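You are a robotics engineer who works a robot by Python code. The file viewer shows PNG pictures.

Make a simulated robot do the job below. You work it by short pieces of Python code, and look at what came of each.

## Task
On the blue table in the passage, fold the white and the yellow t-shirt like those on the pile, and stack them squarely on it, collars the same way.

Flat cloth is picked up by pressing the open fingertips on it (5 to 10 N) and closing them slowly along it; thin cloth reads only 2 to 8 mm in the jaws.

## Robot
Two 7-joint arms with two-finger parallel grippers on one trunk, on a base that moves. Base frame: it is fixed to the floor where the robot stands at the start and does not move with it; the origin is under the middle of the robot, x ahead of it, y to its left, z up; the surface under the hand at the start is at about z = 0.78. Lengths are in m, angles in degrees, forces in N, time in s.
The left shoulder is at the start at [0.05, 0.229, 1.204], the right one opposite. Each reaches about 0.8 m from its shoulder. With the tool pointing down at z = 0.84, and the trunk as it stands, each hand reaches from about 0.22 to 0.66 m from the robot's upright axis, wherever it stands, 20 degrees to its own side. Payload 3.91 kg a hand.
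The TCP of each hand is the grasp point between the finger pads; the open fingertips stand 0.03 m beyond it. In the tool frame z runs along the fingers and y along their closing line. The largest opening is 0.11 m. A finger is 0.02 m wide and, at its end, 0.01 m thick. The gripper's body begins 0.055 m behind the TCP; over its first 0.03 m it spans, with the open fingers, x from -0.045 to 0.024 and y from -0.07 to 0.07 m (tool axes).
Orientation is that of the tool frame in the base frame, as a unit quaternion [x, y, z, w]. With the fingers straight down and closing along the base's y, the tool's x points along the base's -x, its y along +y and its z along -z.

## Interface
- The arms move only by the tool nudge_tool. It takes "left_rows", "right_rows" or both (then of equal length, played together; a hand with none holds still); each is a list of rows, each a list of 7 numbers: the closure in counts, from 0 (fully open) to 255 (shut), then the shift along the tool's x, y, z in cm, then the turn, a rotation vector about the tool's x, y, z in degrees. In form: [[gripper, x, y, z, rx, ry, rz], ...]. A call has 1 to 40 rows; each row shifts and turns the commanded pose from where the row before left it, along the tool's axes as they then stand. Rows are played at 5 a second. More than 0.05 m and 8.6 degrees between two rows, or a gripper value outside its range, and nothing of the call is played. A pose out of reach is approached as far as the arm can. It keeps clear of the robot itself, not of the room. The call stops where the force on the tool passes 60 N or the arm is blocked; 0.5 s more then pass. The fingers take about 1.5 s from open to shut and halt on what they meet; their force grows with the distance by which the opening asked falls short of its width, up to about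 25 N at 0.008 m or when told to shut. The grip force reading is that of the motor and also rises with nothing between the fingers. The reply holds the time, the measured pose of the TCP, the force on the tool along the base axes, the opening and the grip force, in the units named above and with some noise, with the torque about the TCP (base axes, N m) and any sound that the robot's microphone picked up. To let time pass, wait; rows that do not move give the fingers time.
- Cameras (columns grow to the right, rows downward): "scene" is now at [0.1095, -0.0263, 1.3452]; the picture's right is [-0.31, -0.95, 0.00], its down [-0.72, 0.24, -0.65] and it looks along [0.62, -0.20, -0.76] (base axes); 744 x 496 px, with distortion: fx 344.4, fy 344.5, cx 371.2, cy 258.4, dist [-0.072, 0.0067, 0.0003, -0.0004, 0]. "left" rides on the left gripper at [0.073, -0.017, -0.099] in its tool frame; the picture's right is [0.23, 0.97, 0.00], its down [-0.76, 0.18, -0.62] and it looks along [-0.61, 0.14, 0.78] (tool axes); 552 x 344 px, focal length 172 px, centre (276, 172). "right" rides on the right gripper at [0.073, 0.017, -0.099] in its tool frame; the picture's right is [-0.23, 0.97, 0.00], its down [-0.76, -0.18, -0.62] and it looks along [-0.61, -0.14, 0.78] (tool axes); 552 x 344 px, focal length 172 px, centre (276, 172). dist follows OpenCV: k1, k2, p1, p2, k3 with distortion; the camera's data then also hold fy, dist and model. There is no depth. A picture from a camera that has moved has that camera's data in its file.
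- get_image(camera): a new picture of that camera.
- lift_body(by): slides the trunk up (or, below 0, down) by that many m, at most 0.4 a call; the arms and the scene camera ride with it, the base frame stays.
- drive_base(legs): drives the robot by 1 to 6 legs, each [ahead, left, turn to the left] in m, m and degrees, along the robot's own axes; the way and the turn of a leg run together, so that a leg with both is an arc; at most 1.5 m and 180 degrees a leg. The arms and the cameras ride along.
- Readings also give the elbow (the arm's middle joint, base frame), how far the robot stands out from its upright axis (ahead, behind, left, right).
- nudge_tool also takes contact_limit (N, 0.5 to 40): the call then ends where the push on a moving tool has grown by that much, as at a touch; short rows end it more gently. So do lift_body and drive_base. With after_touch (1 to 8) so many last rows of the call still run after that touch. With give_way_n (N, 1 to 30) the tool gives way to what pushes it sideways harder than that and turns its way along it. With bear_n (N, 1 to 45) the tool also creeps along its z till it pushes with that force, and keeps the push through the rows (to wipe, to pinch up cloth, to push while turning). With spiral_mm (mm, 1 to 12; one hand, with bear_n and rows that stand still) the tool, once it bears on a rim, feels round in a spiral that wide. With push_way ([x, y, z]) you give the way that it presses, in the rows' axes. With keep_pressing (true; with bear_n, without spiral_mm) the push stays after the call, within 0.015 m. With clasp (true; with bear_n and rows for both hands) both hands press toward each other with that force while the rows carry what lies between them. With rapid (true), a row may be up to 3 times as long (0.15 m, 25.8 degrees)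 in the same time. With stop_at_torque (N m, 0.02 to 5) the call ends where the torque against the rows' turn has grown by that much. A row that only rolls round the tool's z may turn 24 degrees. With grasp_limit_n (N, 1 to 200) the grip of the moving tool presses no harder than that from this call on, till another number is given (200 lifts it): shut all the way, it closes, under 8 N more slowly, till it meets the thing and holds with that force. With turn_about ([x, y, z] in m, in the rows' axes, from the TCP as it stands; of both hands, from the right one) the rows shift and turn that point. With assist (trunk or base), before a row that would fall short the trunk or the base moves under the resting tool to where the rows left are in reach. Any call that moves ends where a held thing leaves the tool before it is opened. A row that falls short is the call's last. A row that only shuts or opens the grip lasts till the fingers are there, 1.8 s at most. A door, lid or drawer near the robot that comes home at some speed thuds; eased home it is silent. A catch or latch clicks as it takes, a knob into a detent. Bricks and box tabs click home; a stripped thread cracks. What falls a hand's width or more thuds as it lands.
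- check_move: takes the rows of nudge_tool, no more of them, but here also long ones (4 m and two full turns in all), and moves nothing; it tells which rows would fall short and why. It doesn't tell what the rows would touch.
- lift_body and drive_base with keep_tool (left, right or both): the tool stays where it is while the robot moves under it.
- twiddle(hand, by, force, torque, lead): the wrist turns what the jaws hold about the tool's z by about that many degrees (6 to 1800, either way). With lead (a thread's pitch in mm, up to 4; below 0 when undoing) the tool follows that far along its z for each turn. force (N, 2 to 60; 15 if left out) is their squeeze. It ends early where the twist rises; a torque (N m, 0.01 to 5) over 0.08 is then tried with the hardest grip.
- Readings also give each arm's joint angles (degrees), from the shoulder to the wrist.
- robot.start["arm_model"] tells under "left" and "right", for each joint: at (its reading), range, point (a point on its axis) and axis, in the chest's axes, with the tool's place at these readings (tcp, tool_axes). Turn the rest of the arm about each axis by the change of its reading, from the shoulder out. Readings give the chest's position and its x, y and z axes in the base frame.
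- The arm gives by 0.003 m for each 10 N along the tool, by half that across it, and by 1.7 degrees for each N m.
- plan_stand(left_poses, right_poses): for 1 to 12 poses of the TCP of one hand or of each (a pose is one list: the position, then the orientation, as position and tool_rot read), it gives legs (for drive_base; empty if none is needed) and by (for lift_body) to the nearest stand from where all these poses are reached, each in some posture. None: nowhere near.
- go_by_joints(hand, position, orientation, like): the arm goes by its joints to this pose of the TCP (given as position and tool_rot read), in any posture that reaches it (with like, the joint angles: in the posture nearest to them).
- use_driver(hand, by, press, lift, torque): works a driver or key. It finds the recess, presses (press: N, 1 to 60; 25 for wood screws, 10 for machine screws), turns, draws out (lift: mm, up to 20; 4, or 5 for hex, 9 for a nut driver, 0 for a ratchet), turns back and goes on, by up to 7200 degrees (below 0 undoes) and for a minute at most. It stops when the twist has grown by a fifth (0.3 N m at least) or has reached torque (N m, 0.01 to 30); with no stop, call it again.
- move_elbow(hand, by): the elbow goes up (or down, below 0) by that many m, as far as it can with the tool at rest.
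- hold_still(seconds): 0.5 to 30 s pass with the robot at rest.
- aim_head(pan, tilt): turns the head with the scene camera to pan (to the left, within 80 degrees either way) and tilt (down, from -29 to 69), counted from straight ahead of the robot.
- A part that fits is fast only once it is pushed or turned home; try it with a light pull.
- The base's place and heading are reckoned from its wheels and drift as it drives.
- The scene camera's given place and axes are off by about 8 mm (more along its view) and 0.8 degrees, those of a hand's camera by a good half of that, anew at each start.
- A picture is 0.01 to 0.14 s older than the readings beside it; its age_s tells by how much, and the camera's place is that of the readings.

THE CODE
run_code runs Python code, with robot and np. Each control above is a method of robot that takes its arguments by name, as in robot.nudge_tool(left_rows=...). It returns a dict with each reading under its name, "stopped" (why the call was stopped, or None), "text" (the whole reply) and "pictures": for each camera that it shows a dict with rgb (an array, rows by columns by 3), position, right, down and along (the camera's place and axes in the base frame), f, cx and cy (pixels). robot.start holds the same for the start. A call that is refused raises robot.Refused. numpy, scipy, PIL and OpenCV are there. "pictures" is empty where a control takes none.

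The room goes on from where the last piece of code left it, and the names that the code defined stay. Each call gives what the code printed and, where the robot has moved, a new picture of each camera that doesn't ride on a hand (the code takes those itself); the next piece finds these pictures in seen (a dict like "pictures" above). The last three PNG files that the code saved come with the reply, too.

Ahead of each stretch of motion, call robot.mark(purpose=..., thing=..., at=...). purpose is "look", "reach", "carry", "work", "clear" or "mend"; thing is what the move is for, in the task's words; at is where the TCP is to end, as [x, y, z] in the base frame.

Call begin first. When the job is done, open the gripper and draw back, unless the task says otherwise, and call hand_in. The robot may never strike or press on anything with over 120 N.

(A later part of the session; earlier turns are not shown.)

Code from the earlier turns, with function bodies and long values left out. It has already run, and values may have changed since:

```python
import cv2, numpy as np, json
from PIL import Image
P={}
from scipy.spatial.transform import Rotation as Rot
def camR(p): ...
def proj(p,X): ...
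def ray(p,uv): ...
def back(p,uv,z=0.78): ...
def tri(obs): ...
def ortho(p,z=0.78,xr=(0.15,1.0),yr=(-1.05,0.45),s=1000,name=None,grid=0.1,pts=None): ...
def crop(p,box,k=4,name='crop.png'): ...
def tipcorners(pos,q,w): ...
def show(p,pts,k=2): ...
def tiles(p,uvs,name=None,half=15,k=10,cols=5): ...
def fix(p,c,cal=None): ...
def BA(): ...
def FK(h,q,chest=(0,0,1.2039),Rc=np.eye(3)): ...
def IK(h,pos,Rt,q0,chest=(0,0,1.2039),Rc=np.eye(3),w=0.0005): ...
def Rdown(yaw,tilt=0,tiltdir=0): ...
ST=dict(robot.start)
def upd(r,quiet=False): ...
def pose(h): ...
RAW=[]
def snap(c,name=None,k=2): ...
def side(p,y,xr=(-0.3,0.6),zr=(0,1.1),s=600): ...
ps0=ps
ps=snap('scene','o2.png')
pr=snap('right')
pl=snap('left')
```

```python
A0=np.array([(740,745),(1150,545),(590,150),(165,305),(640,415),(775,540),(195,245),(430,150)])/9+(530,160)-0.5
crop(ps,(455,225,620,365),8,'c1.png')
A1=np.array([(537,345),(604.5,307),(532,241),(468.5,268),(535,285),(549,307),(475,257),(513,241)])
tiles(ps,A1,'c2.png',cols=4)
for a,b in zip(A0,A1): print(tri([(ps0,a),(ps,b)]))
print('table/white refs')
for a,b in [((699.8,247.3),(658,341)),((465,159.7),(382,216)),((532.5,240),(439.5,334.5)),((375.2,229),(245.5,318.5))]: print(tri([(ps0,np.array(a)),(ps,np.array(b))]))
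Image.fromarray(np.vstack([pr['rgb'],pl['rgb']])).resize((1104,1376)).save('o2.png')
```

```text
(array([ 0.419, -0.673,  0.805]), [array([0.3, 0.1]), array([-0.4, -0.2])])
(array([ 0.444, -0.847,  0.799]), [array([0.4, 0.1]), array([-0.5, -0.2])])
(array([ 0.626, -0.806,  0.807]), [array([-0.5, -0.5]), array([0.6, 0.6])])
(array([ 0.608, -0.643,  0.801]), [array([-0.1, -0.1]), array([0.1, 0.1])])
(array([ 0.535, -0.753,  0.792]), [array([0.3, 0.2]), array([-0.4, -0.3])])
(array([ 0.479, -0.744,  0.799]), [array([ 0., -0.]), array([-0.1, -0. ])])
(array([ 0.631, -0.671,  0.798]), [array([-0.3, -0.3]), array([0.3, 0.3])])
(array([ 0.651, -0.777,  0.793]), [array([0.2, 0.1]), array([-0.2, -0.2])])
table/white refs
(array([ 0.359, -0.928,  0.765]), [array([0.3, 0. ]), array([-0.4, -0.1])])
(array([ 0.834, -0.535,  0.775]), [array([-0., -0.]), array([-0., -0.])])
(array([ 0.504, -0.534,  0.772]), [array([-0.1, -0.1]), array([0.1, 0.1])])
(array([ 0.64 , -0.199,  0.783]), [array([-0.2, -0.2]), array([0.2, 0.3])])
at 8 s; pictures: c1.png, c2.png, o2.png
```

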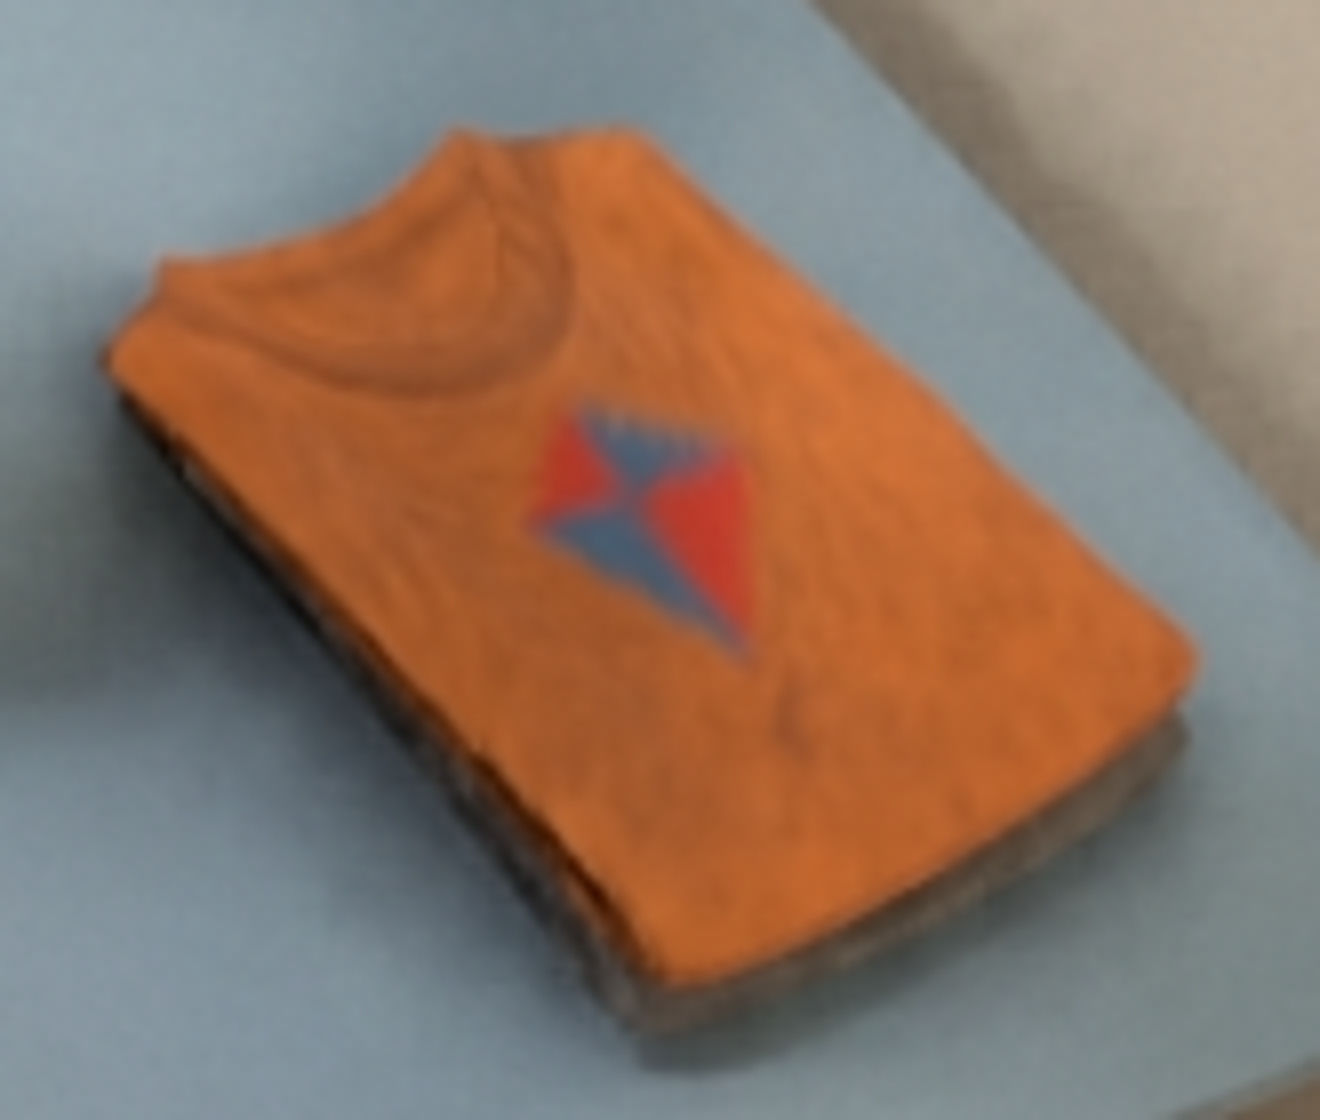

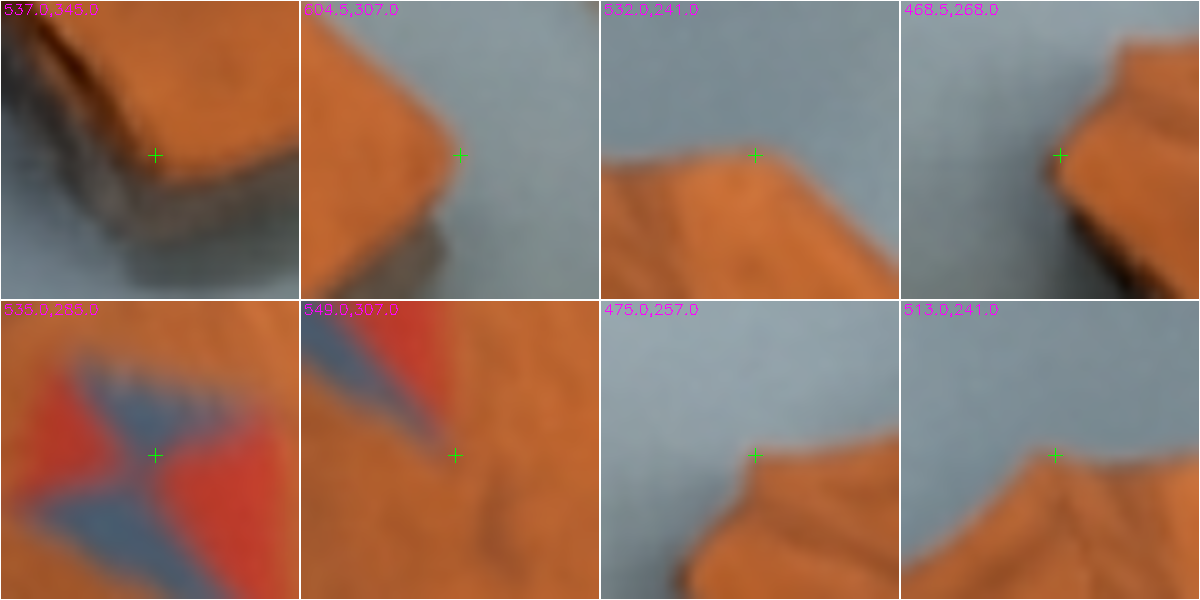

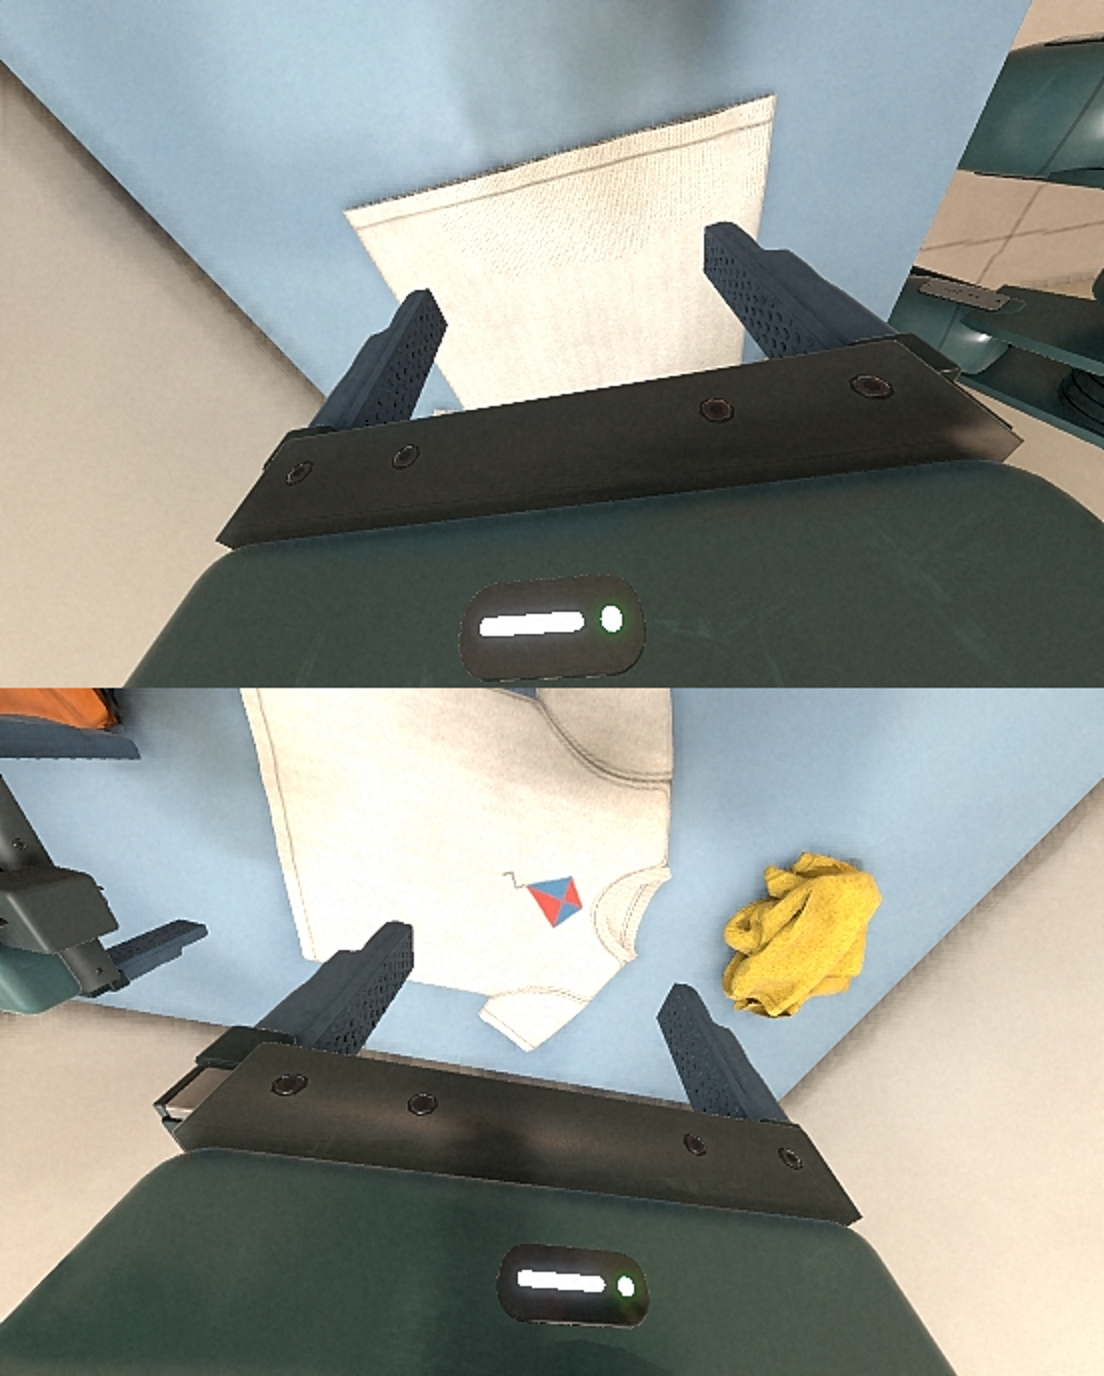

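```python
from scipy.interpolate import CubicSpline, PchipInterpolator
from scipy.spatial.transform import Slerp
G={'left':0,'right':0}
def g_of(w): return int(round(np.clip(255*(1-w/0.11),0,255)))
def tcp_at(tip,R): return np.array(tip,float)-0.03*R[:,2]
def tip(h): p,R=pose(h); return p+0.03*R[:,2]
def dense(h,wps,N=400):
    """wps: list of (t in 0..1, fingertip position, R, grip count); starts from the measured pose"""
    p0,R0=pose(h)
    ts=np.array([0]+[w[0] for w in wps],float)
    Ps=np.array([tip(h)]+[w[1] for w in wps],float)
    Rs=Rot.from_matrix(np.array([R0]+[w[2] for w in wps]))
    gs=np.array([G[h]]+[w[3] for w in wps],float)
    u=np.linspace(0,1,N)
    pp=PchipInterpolator(ts,Ps)(u) if len(ts)>2 else Ps[0]+u[:,None]*(Ps[1]-Ps[0])
    RR=Slerp(ts,Rs)(u)
    return pp-0.03*RR.as_matrix()[:,:,2],RR,np.interp(u,ts,gs)
def plan(L=None,R=None,v=0.04,w=7.5,nmin=1):
    D={h:dense(h,x) for h,x in (('left',L),('right',R)) if x}
    c=0
    for h,(pp,RR,gg) in D.items():
        c=np.maximum(c,np.maximum(np.linalg.norm(np.diff(pp,axis=0),axis=1)/v,np.degrees((RR[:-1].inv()*RR[1:]).magnitude())/w))
        c=np.maximum(c,np.abs(np.diff(gg))/34)
    s=np.r_[0,np.cumsum(c+1e-9)]
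    n=max(int(np.ceil(s[-1]))+1,nmin)
    wt=np.ones(n)
    if n>=4: wt[0]=wt[-1]=0.5
    tt=np.r_[0,np.cumsum(wt)]/wt.sum()*s[-1]
    u=np.interp(tt,s,np.arange(len(s)))
    out={}
    for h,(pp,RR,gg) in D.items():
        ii=np.arange(len(s))
        Pk=np.stack([np.interp(u,ii,pp[:,j]) for j in range(3)],1); Rk=Slerp(ii,RR)(np.clip(u,0,ii[-1])); gk=np.interp(u,ii,gg)
        rows=[]; g=G[h]
        for k in range(n):
            d=Rk[k].inv().apply(Pk[k+1]-Pk[k])*100; rv=np.degrees((Rk[k].inv()*Rk[k+1]).as_rotvec())
            gn=int(round(gk[k+1]))
            if abs(gn-gg[-1])<9 and gg[-1]!=g and abs(gn-g)>0: gn=int(round(gg[-1]))
            if abs(gn-g)>=8 or k==n-1: g=gn
            rows.append([g]+[round(float(x),4) for x in np.r_[d,rv]])
        out[h+'_rows']=rows
    return out
def check(rows):
    if len(list(rows.values())[0])>40:
        rows={k:merge(v) for k,v in rows.items()}
    t=robot.check_move(**rows)['text']; print('CHECK n=',len(list(rows.values())[0]),t); return t
def merge(rows):
    out=[]
    for i in range(0,len(rows),2):
        if i+1==len(rows): out.append(rows[i]); break
        a,b=rows[i],rows[i+1]; Ra=Rot.from_rotvec(np.radians(a[4:])); Rb=Rot.from_rotvec(np.radians(b[4:]))
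        out.append([b[0]]+(np.array(a[1:4])+Ra.apply(b[1:4])).tolist()+np.degrees((Ra*Rb).as_rotvec()).tolist())
    return out
def play(rows,**kw):
    n=len(list(rows.values())[0]); m=int(np.ceil(n/40)); k=int(np.ceil(n/m))
    for i in range(0,n,k):
        part={a:b[i:i+k] for a,b in rows.items()}
        r=robot.nudge_tool(**part,**kw)
        for a,b in part.items(): G[a.split('_')[0]]=b[-1][0]
        upd(r,quiet=(i+k<n and not r['stopped']))
        if r['stopped']: break
    return r
ZT0=0.778
RL,RR_=Rdown(90),Rdown(-90)
robot.mark(purpose='reach',thing='white t-shirt',at=[0.735,-0.135,0.92])
r=upd(robot.go_by_joints(hand='left',position=[0.735,-0.135,0.92],orientation=Rot.from_matrix(RL).as_quat().tolist(),like=[75,20,-90,50,85,-75,-65]))
pl=snap('left','o2.png')
ortho(pl,z=0.783,xr=(0.5,0.95),yr=(-0.45,0.05),s=2000,name='o1.png',grid=0.05)
```

```text
t 12.0 stopped: None
  left [0.7346, -0.1354, 0.9199] F [0.0, 0.0, -0.1] w 0.11 gf 0.0 q [78.8, 23.5, -87.5, 60.7, 81.8, -83.4, -52.5] el [0.486, 0.029, 1.1482]
  right [0.6502, -0.5153, 0.9702] F [0.0, -0.1, -0.2] w 0.11 gf 0.1 q [83.3, 42.7, -88.4, 92.1, 84.8, -87.3, -40.7] el [0.4409, -0.7299, 1.1759]
  base [0.1552, -0.306, 0.0] chest z 1.2037 out [0.65, 0.3, 0.4, 0.49]
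at 12 s; pictures: scene, o2.png, o1.png
```

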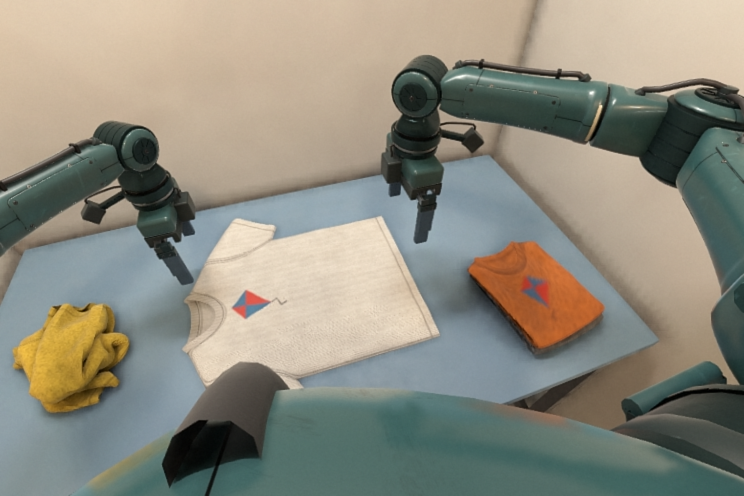

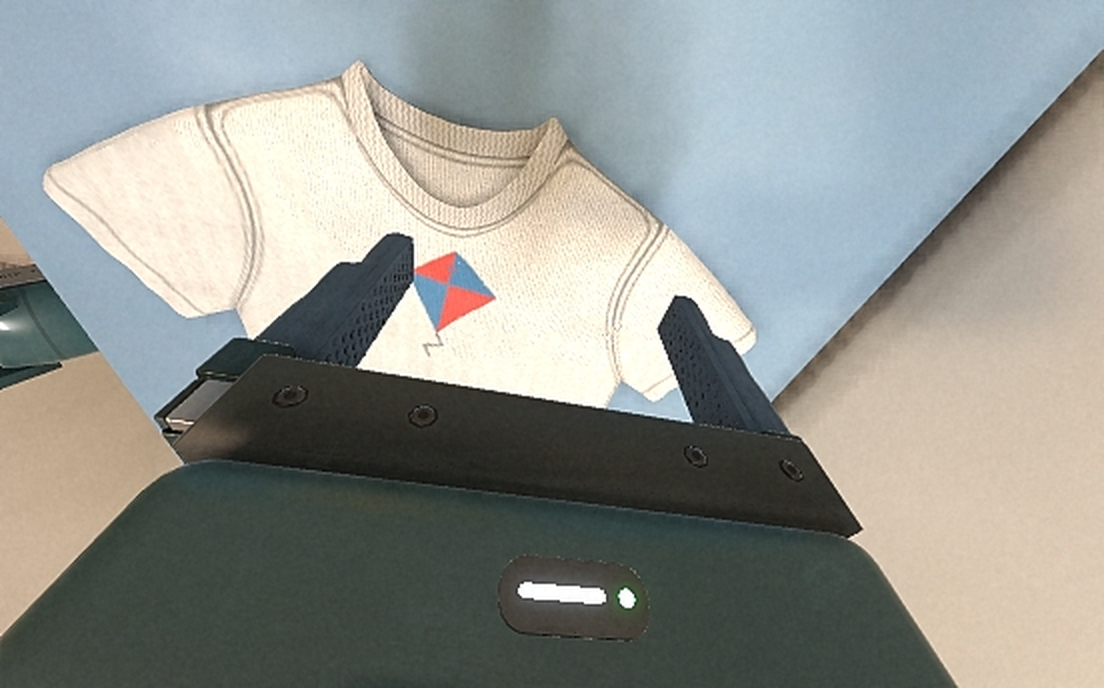

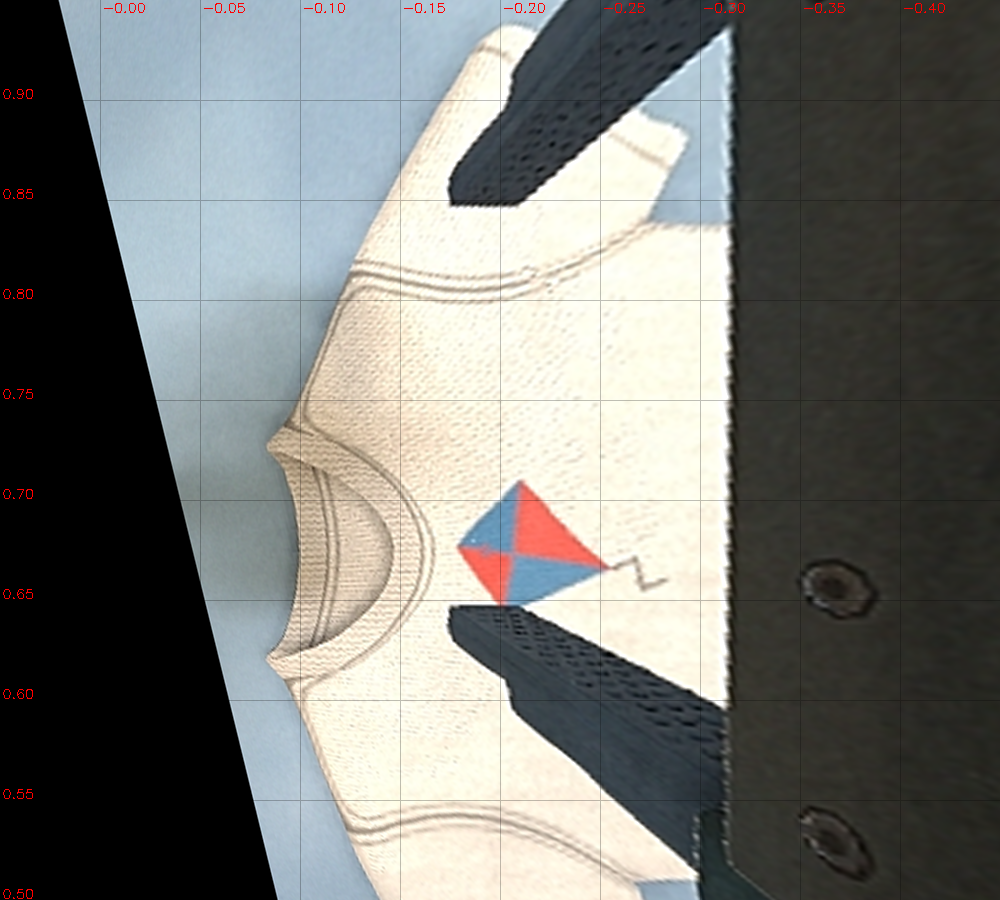

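```python
c=back(pr,np.array([(343,212),(775,95)])/2-0.25,0.783); print(c)
xm=c[:,0].mean(); yh=np.interp(xm+0.084,c[::-1,0],c[::-1,1]); print(xm,yh)
PL=np.array([0.757,-0.131,0.797]); PR=np.array([xm+0.084,yh+0.016,0.797]); print(PR)
gp=g_of(0.046)
rows=plan(L=[(0.5,PL+[0,0,0.05],RL,gp),(1,PL,RL,gp)],R=[(0.6,PR+[-0.005,0,0.05],RR_,gp),(1,PR,RR_,gp)])
t=check(rows)
```

```text
[[ 0.824 -0.533  0.783]
 [ 0.497 -0.534  0.783]]
0.6604508504218254 -0.5331153316016272
[ 0.744 -0.517  0.797]
CHECK n= 8 every row is in reach
at 12 s; pictures: scene
```

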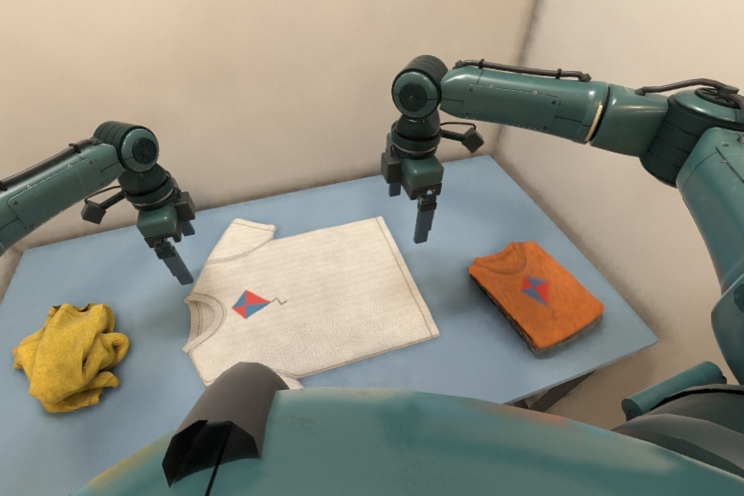

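```python
robot.mark(purpose='reach',thing='white t-shirt',at=(PL+[0,0,0.013]).tolist())
play(rows)
def hands(name='h.png',k=2):
    global pl,pr
    pl=snap('left'); pr=snap('right')
    im=Image.fromarray(np.vstack([pl['rgb'],pr['rgb']])); im.resize((im.width*k,im.height*k),Image.LANCZOS).save(name)
hands()
a=ortho(pl,z=0.783,xr=(0.6,0.9),yr=(-0.25,-0.0),s=2500,grid=0.05,pts=[tip('left')]); b=ortho(pr,z=0.783,xr=(0.6,0.9),yr=(-0.65,-0.4),s=2500,grid=0.05,pts=[tip('right')])
Image.fromarray(np.hstack([a,b])).save('o1.png')
```

```text
t 14.1 stopped: None
  left [0.7573, -0.131, 0.8275] F [0.2, 0.3, 0.1] w 0.0458 gf 0.1 q [70.6, 12.7, -86.9, 36.7, 79.5, -74.3, -65.4] el [0.4889, -0.028, 1.103]
  right [0.7444, -0.5168, 0.8268] F [-0.4, 0.1, 0.0] w 0.0458 gf 0.1 q [70.4, 21.4, -88.4, 47.0, 80.3, -73.4, -63.0] el [0.4801, -0.6289, 1.1048]
  > left joints allow a turn about the tool's z of: [100.0, -240.0]
  > right joints allow a turn about the tool's z of: [230.0, -110.0]
  base [0.1552, -0.3059, 0.0] chest z 1.2037 out [0.66, 0.3, 0.34, 0.38]
at 14 s; pictures: scene, h.png, o1.png
```

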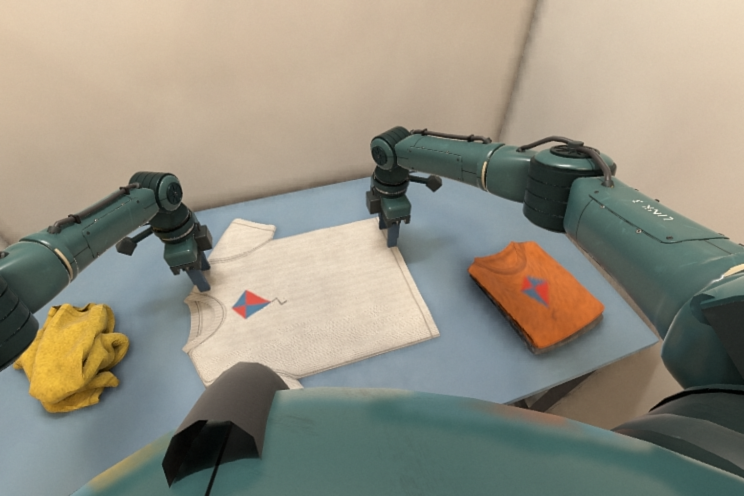

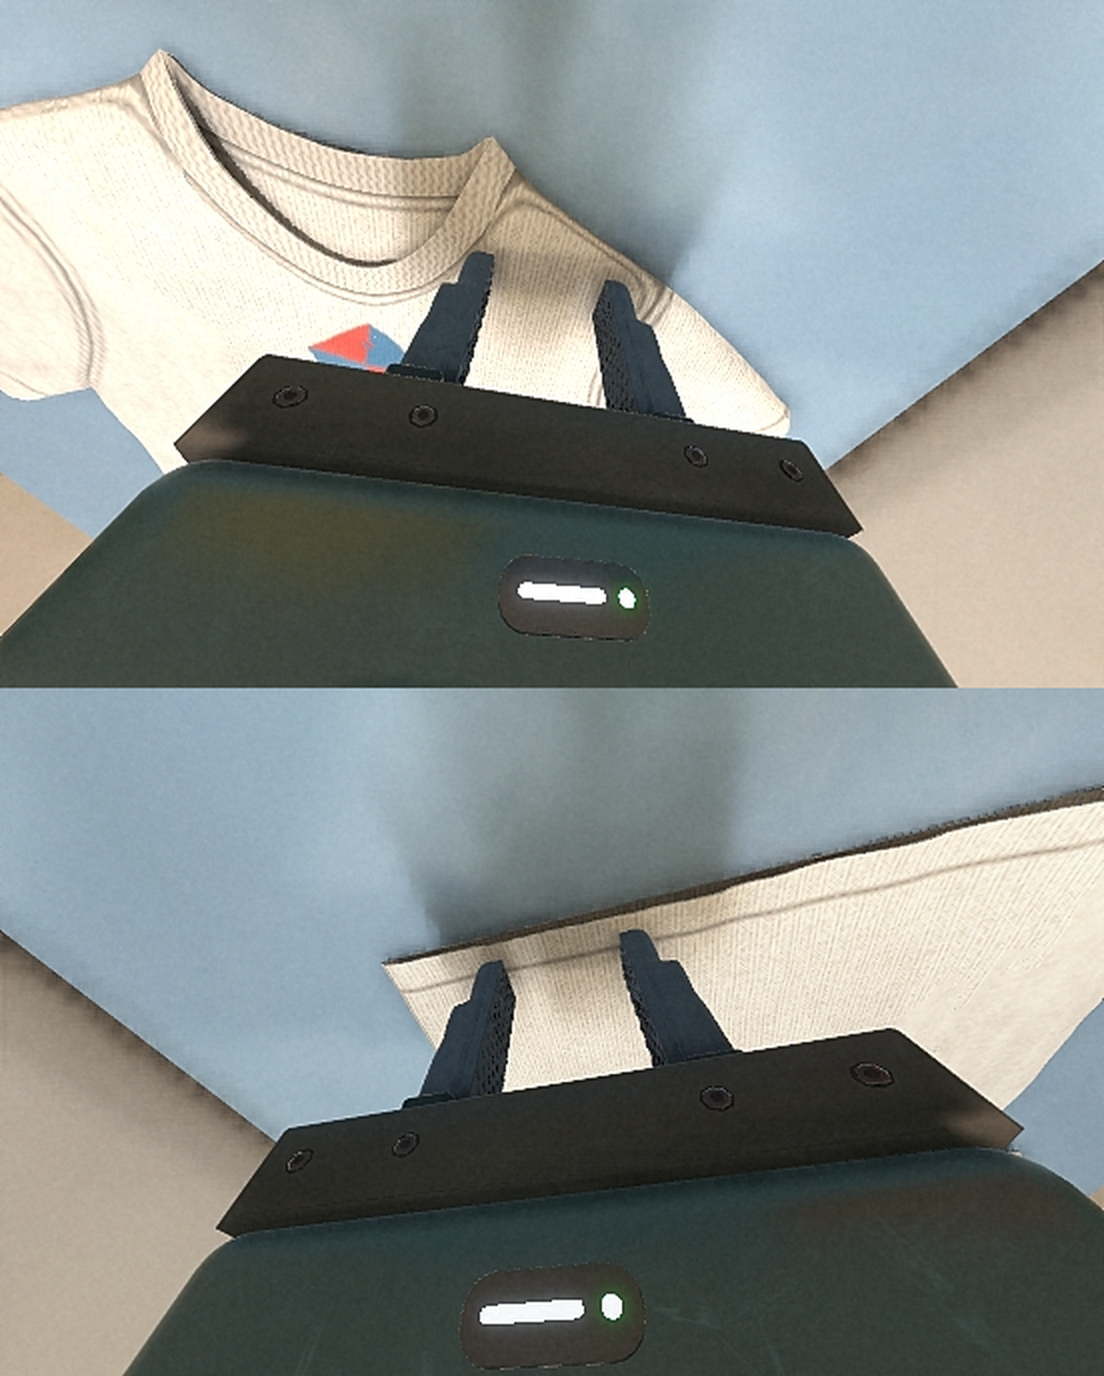

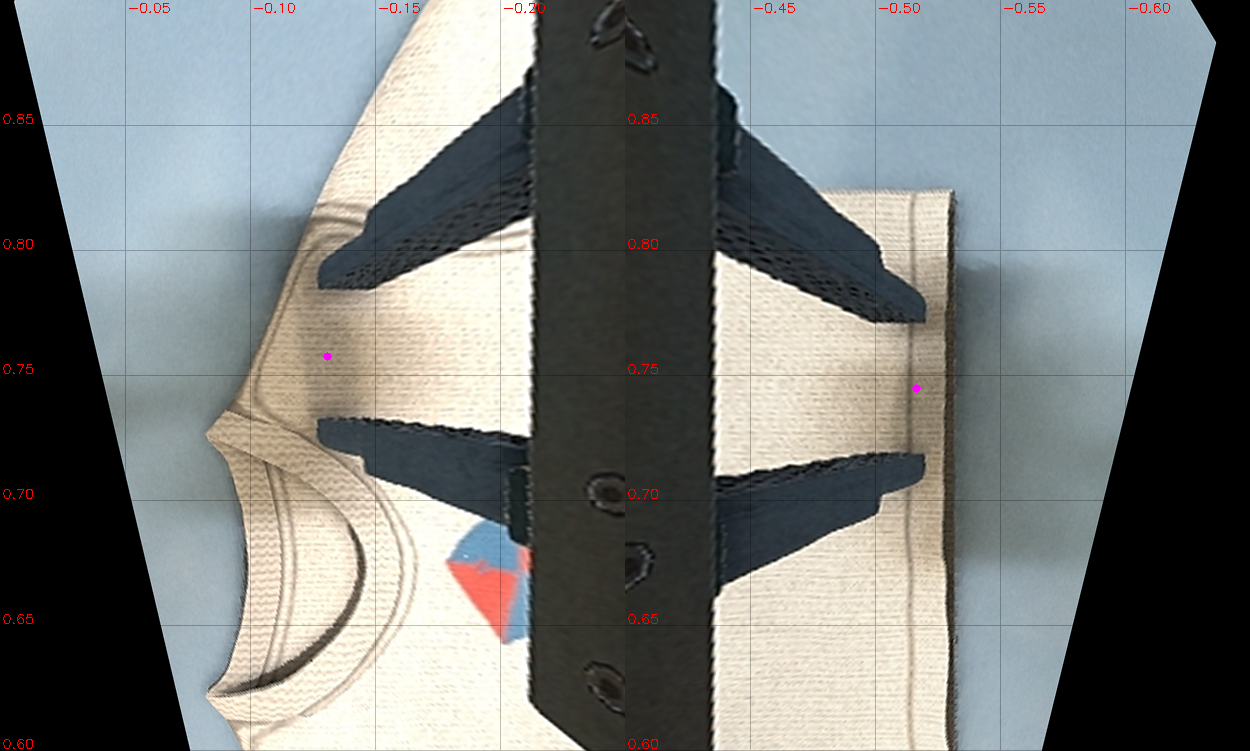

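```python
Lr=[[gp,0.2,0,0.5,0,0,0]]+[[gp,0,0,0,0,0,0]]*4
Rr=[[gp,-0.2,0,0.5,0,0,0]]+[[gp,0,0,0,0,0,0]]*4
r=play({'left_rows':Lr,'right_rows':Rr},bear_n=7)
print(tip('left'),tip('right'))
```

```text
t 15.3 stopped: None
  left [0.758, -0.1291, 0.8141] F [-1.0, 0.5, 7.0] w 0.0458 gf 0.1 q [69.3, 11.0, -86.5, 32.8, 79.2, -72.7, -67.5] el [0.488, -0.037, 1.096]
  right [0.7444, -0.5156, 0.8098] F [-0.1, -0.3, 4.9] w 0.0458 gf 0.0 q [68.7, 19.6, -88.2, 43.4, 79.8, -71.7, -64.5] el [0.4789, -0.6201, 1.0959]
  > left joints allow a turn about the tool's z of: [100.0, -240.0]
  > right joints allow a turn about the tool's z of: [240.0, -100.0]
  base [0.1552, -0.3059, 0.0] chest z 1.2039 out [0.66, 0.3, 0.33, 0.38]
[ 0.758 -0.129  0.784] [ 0.744 -0.516  0.78 ]
at 15 s; pictures: scene
```

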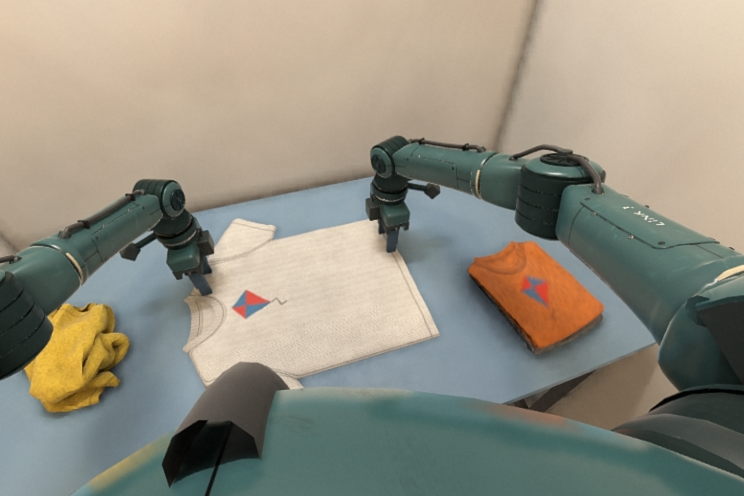

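```python
def closerows(g0,pre=2,step=12):
    gs=[g0]*pre+list(range(g0+step,228,step))+[255]*3
    return [[g,0,0,0,0,0,0] for g in gs]
r=play({'left_rows':closerows(gp),'right_rows':closerows(gp)},bear_n=7)
hands()
```

```text
t 23.7 stopped: None
  left [0.7578, -0.1293, 0.8141] F [0.8, 0.0, 6.2] w 0.004 gf 25.2 q [69.1, 11.3, -86.0, 33.3, 79.0, -72.5, -67.7] el [0.4871, -0.0358, 1.0949]
  right [0.7453, -0.515, 0.8096] F [-1.3, 0.7, 7.6] w 0.0069 gf 3.0 q [68.6, 19.2, -87.9, 42.8, 79.6, -71.7, -65.1] el [0.4801, -0.618, 1.095]
  > left joints allow a turn about the tool's z of: [100.0, -240.0]
  > right joints allow a turn about the tool's z of: [240.0, -100.0]
  base [0.1552, -0.3059, 0.0] chest z 1.2037 out [0.66, 0.3, 0.33, 0.37]
at 24 s; pictures: scene, h.png
```

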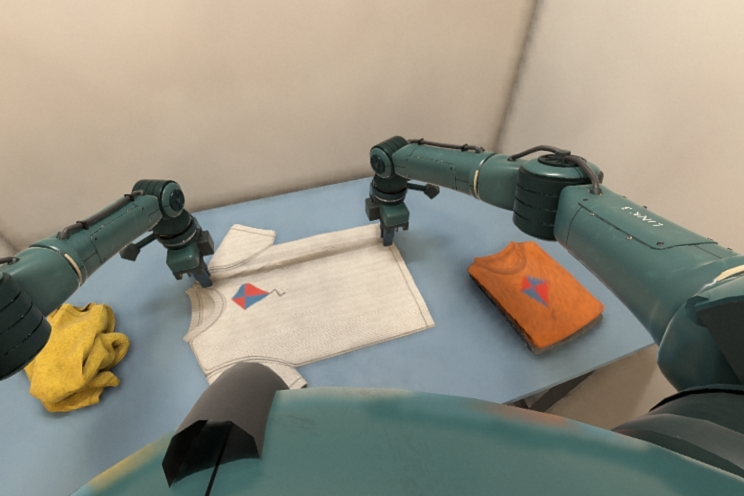

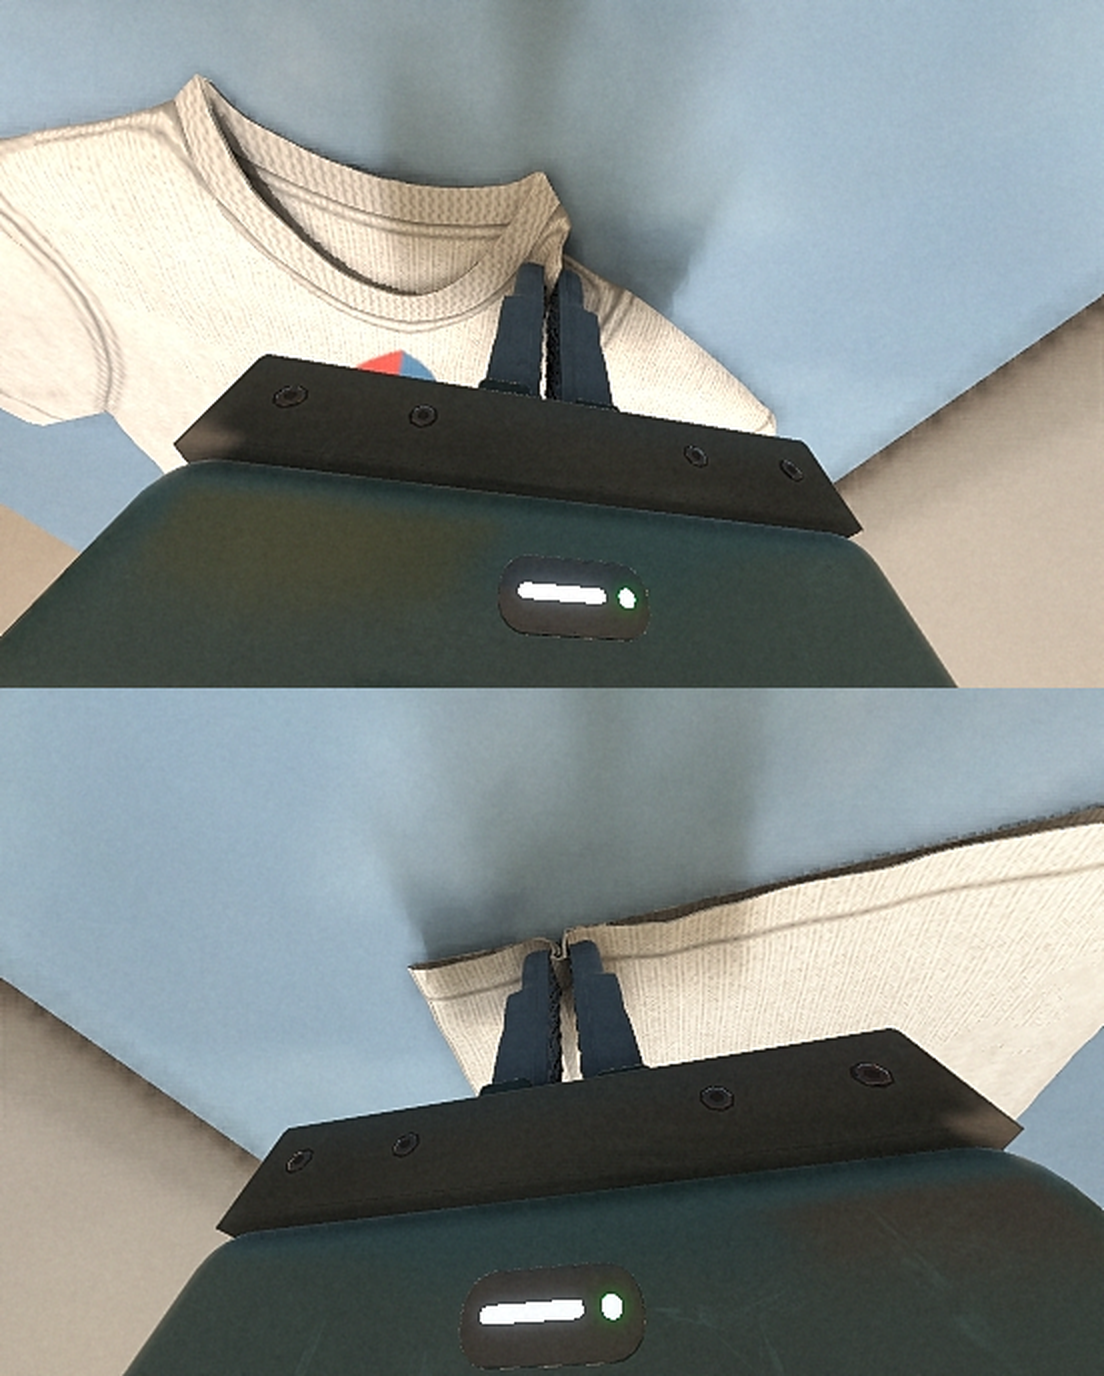

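```python
r=upd(robot.hold_still(seconds=0.5))
pr=snap('right'); crop(pr,(240,100,320,160),14,'c1.png')
```

```text
t 24.2 stopped: None
  left [0.7578, -0.1293, 0.8141] F [0.8, 0.2, 6.5] w 0.004 gf 25.0 q [69.1, 11.3, -86.0, 33.2, 79.0, -72.5, -67.7] el [0.4871, -0.0358, 1.0949]
  right [0.7453, -0.515, 0.8096] F [-1.4, 0.7, 7.9] w 0.0069 gf 3.2 q [68.6, 19.2, -87.9, 42.8, 79.6, -71.7, -65.1] el [0.4801, -0.618, 1.095]
  base [0.1552, -0.3059, 0.0] chest z 1.2037 out [0.66, 0.3, 0.33, 0.37]
at 24 s; pictures: scene, c1.png
```

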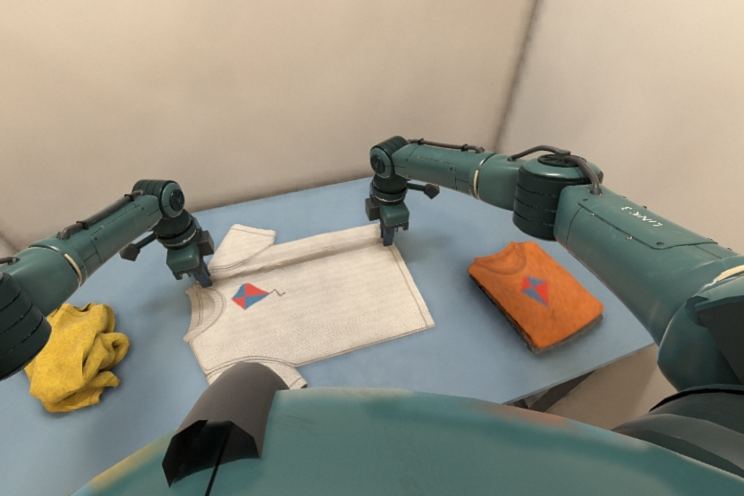

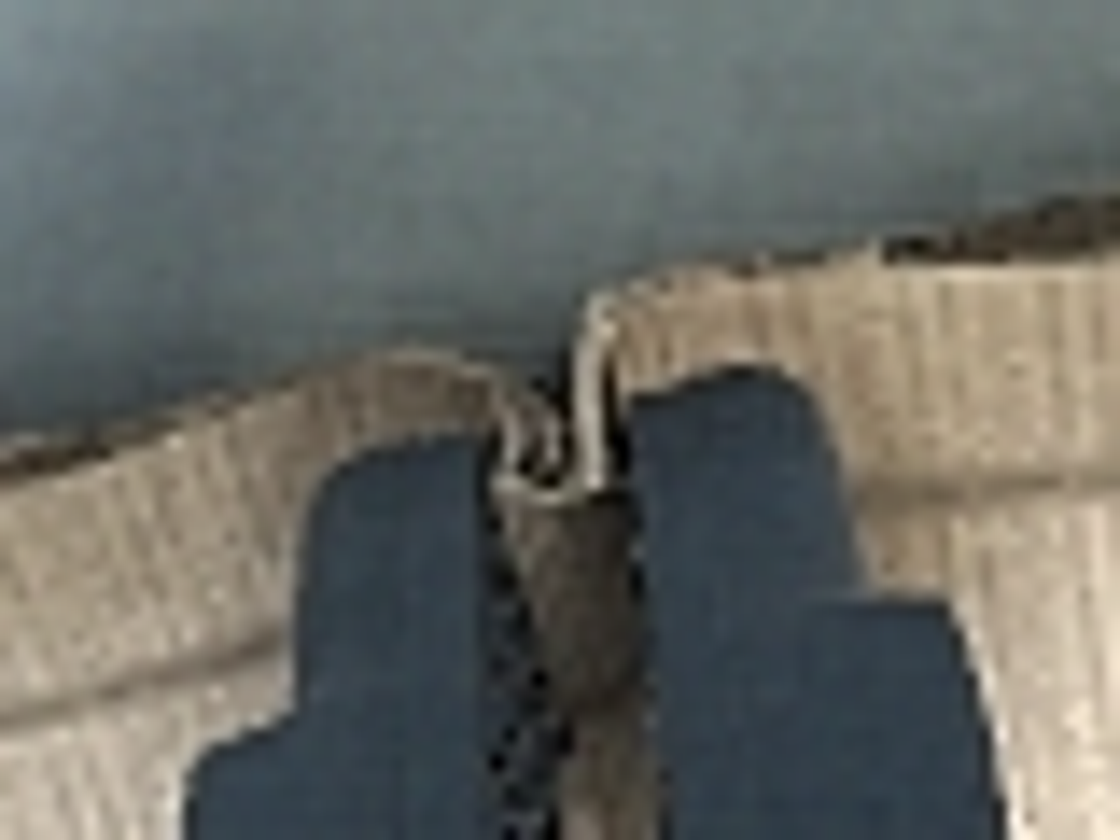

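```python
r=play({'right_rows':[[255,0,0,0,0,0,0]]*2})
print(r['text'])
```

```text
t 24.7 stopped: None
  left [0.7578, -0.1293, 0.8141] F [0.6, 0.1, 6.3] w 0.004 gf 24.6 q [69.1, 11.3, -86.0, 33.2, 79.0, -72.5, -67.7] el [0.4871, -0.0358, 1.0949]
  right [0.7453, -0.515, 0.8096] F [-1.4, 0.9, 7.9] w 0.0069 gf 2.8 q [68.6, 19.2, -87.9, 42.8, 79.6, -71.7, -65.1] el [0.4801, -0.618, 1.095]
  > right joints allow a turn about the tool's z of: [240.0, -100.0]
  base [0.1552, -0.3059, 0.0] chest z 1.2037 out [0.66, 0.3, 0.33, 0.37]
time_s: 24.7
left_position: [0.7578, -0.1293, 0.8141]
left_tool_rot: [0.709, 0.705, -0.001, 0.004]
left_wrist_force: [0.6, 0.1, 6.3]
left_mean force: [0.78, 0.15, 6.3]
left_ft_torque: [0.02, -0.01, 0.01]
left_grip_width: 0.004
left_grasp_force: 24.6
left_joint angles: [69.1, 11.3, -86.0, 33.2, 79.0, -72.5, -67.7]
left_elbow: [0.4871, -0.0358, 1.0949]
right_position: [0.7453, -0.515, 0.8096]
right_tool_rot: [0.708, -0.706, 0.001, -0.003]
right_wrist_force: [-1.4, 0.9, 7.9]
right_mean force: [-1.25, 0.65, 7.97]
right_ft_torque: [-0.01, 0.01, 0.0]
right_grip_width: 0.0069
right_grasp_force: 2.8
right_joint angles: [68.6, 19.2, -87.9, 42.8, 79.6, -71.7, -65.1]
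right_elbow: [0.4801, -0.618, 1.095]
right joints allow a turn about the tool's z of: [240.0, -100.0]
trunk travel left (down, up): [-0.423, 0.08]
robot x, y, heading: [0.1552, -0.3059, 0.0]
stands out: [0.66, 0.3, 0.33, 0.37]
chest position: [0.1484, -0.3064, 1.2037]
chest axes: [[1.0, 0.0027, 0.0015], [-0.0027, 1.0, -0.0002], [-0.0015, 0.0002, 1.0]]
head pan, tilt: [-18.2, 49.4]
at 25 s; pictures: scene
```

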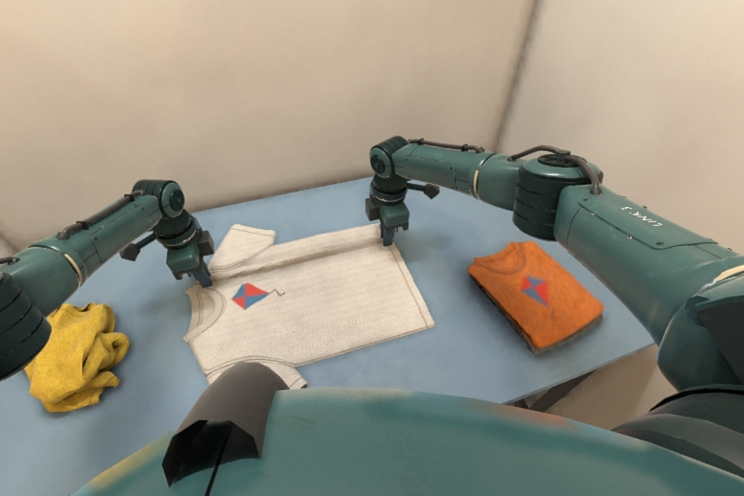

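```python
robot.mark(purpose='work',thing='white t-shirt',at=[0.75,-0.13,0.84])
r=play({'left_rows':[[255,0,0,-0.6,0,0,0],[255,0,0,-1.4,0,0,0]],'right_rows':[[255,0,0,-0.8,0,0,0],[255,0,0,-1.6,0,0,0]]})
hands()
```

```text
t 25.8 stopped: None
  left [0.7572, -0.1286, 0.83] F [0.1, -0.2, -0.2] w 0.004 gf 25.2 q [70.4, 13.6, -85.6, 37.9, 78.7, -74.8, -65.4] el [0.4878, -0.023, 1.1019]
  right [0.7443, -0.515, 0.8295] F [-0.2, 0.2, -0.5] w 0.004 gf 25.1 q [70.2, 21.6, -87.4, 47.8, 79.2, -74.0, -62.7] el [0.4791, -0.6299, 1.1051]
  > left joints allow a turn about the tool's z of: [100.0, -240.0]
  > right joints allow a turn about the tool's z of: [240.0, -110.0]
  base [0.1552, -0.3059, 0.0] chest z 1.2036 out [0.66, 0.3, 0.34, 0.39]
at 26 s; pictures: scene, h.png
```

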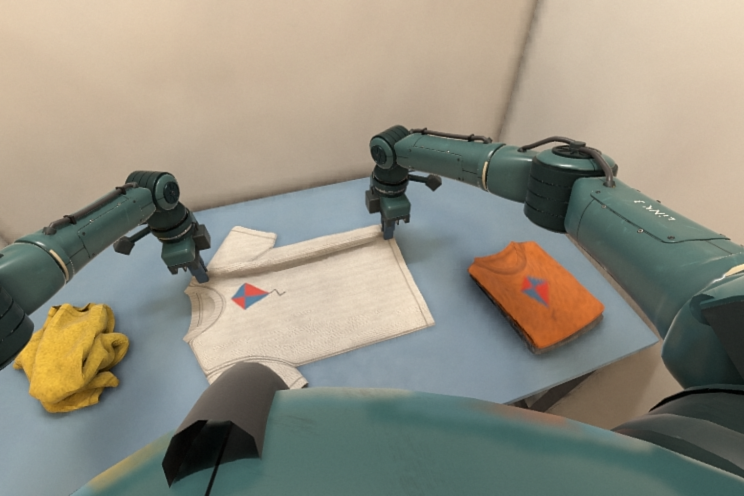

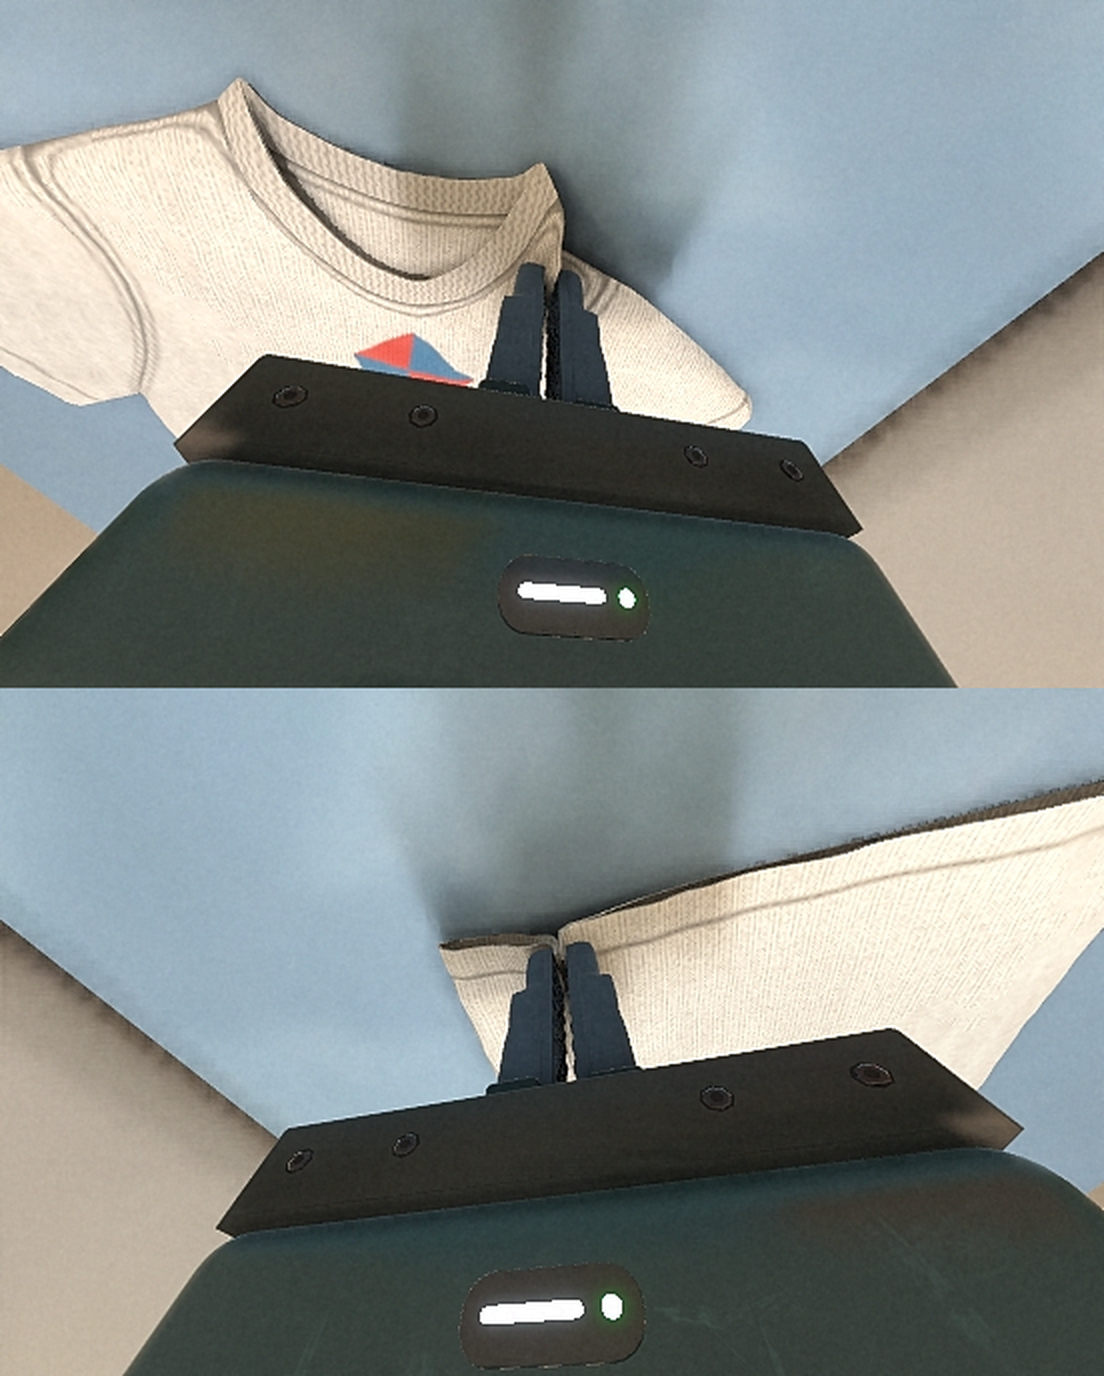

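```python
def axes(th):
    t=np.radians(th); return np.array([np.sin(t),-np.cos(t),0]),np.array([np.cos(t),np.sin(t),0])
UP=np.array([0,0,1.])
th=15; a_,n_=axes(th)
d0=np.linalg.norm(tip('left')-tip('right')); print(d0)
d=d0+0.003
P1=np.array([0.445,-0.13,0.795]); P2=P1+d*a_
H1=P1+0.36*n_; H1[2]=1.135; H2=H1+d*a_
def pair(mid,th,d):
    a,n=axes(th); return mid-a*d/2, mid+a*d/2
m0=(tip('left')+tip('right'))/2; m1=(H1+H2)/2
L=[];R=[]
for t in (0.25,0.5,0.75,1):
    m=m0+(m1-m0)*np.array([t**2,t**2,t]); tt=-2+(th+2)*t**2
    l,r_=pair(m,tt,d)
    L.append((t,l,Rdown(90+tt,40*t,tt),255)); R.append((t,r_,Rdown(-90+tt,40*t,tt),255))
rows=plan(L,R,v=0.035); t=check(rows)
# also check the lay-down that follows
def chain(r1,r2): return {k:r1[k]+r2[k] for k in r1}
import contextlib
@contextlib.contextmanager
def assume(L=None,R=None):
    sv=dict(ST); g=dict(G)
    for h,x in (('left',L),('right',R)):
        if x: ST[h+'_position']=tcp_at(x[-1][1],x[-1][2]).tolist(); ST[h+'_tool_rot']=Rot.from_matrix(x[-1][2]).as_quat().tolist(); G[h]=x[-1][3]
    try: yield
    finally: ST.clear(); ST.update(sv); G.update(g)
L2=[(0.5,(H1+P1)/2-0.01*n_,Rdown(90+th,30,th),255),(1,P1,Rdown(90+th,15,th),255)]
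R2=[(0.5,(H2+P2)/2-0.01*n_,Rdown(-90+th,30,th),255),(1,P2,Rdown(-90+th,15,th),255)]
with assume(L,R): rows2=plan(L2,R2,v=0.03)
check(chain(rows,rows2))
```

```text
0.38639930813101914
CHECK n= 12 every row is in reach
CHECK n= 30 every row is in reach
at 26 s; pictures: scene
```

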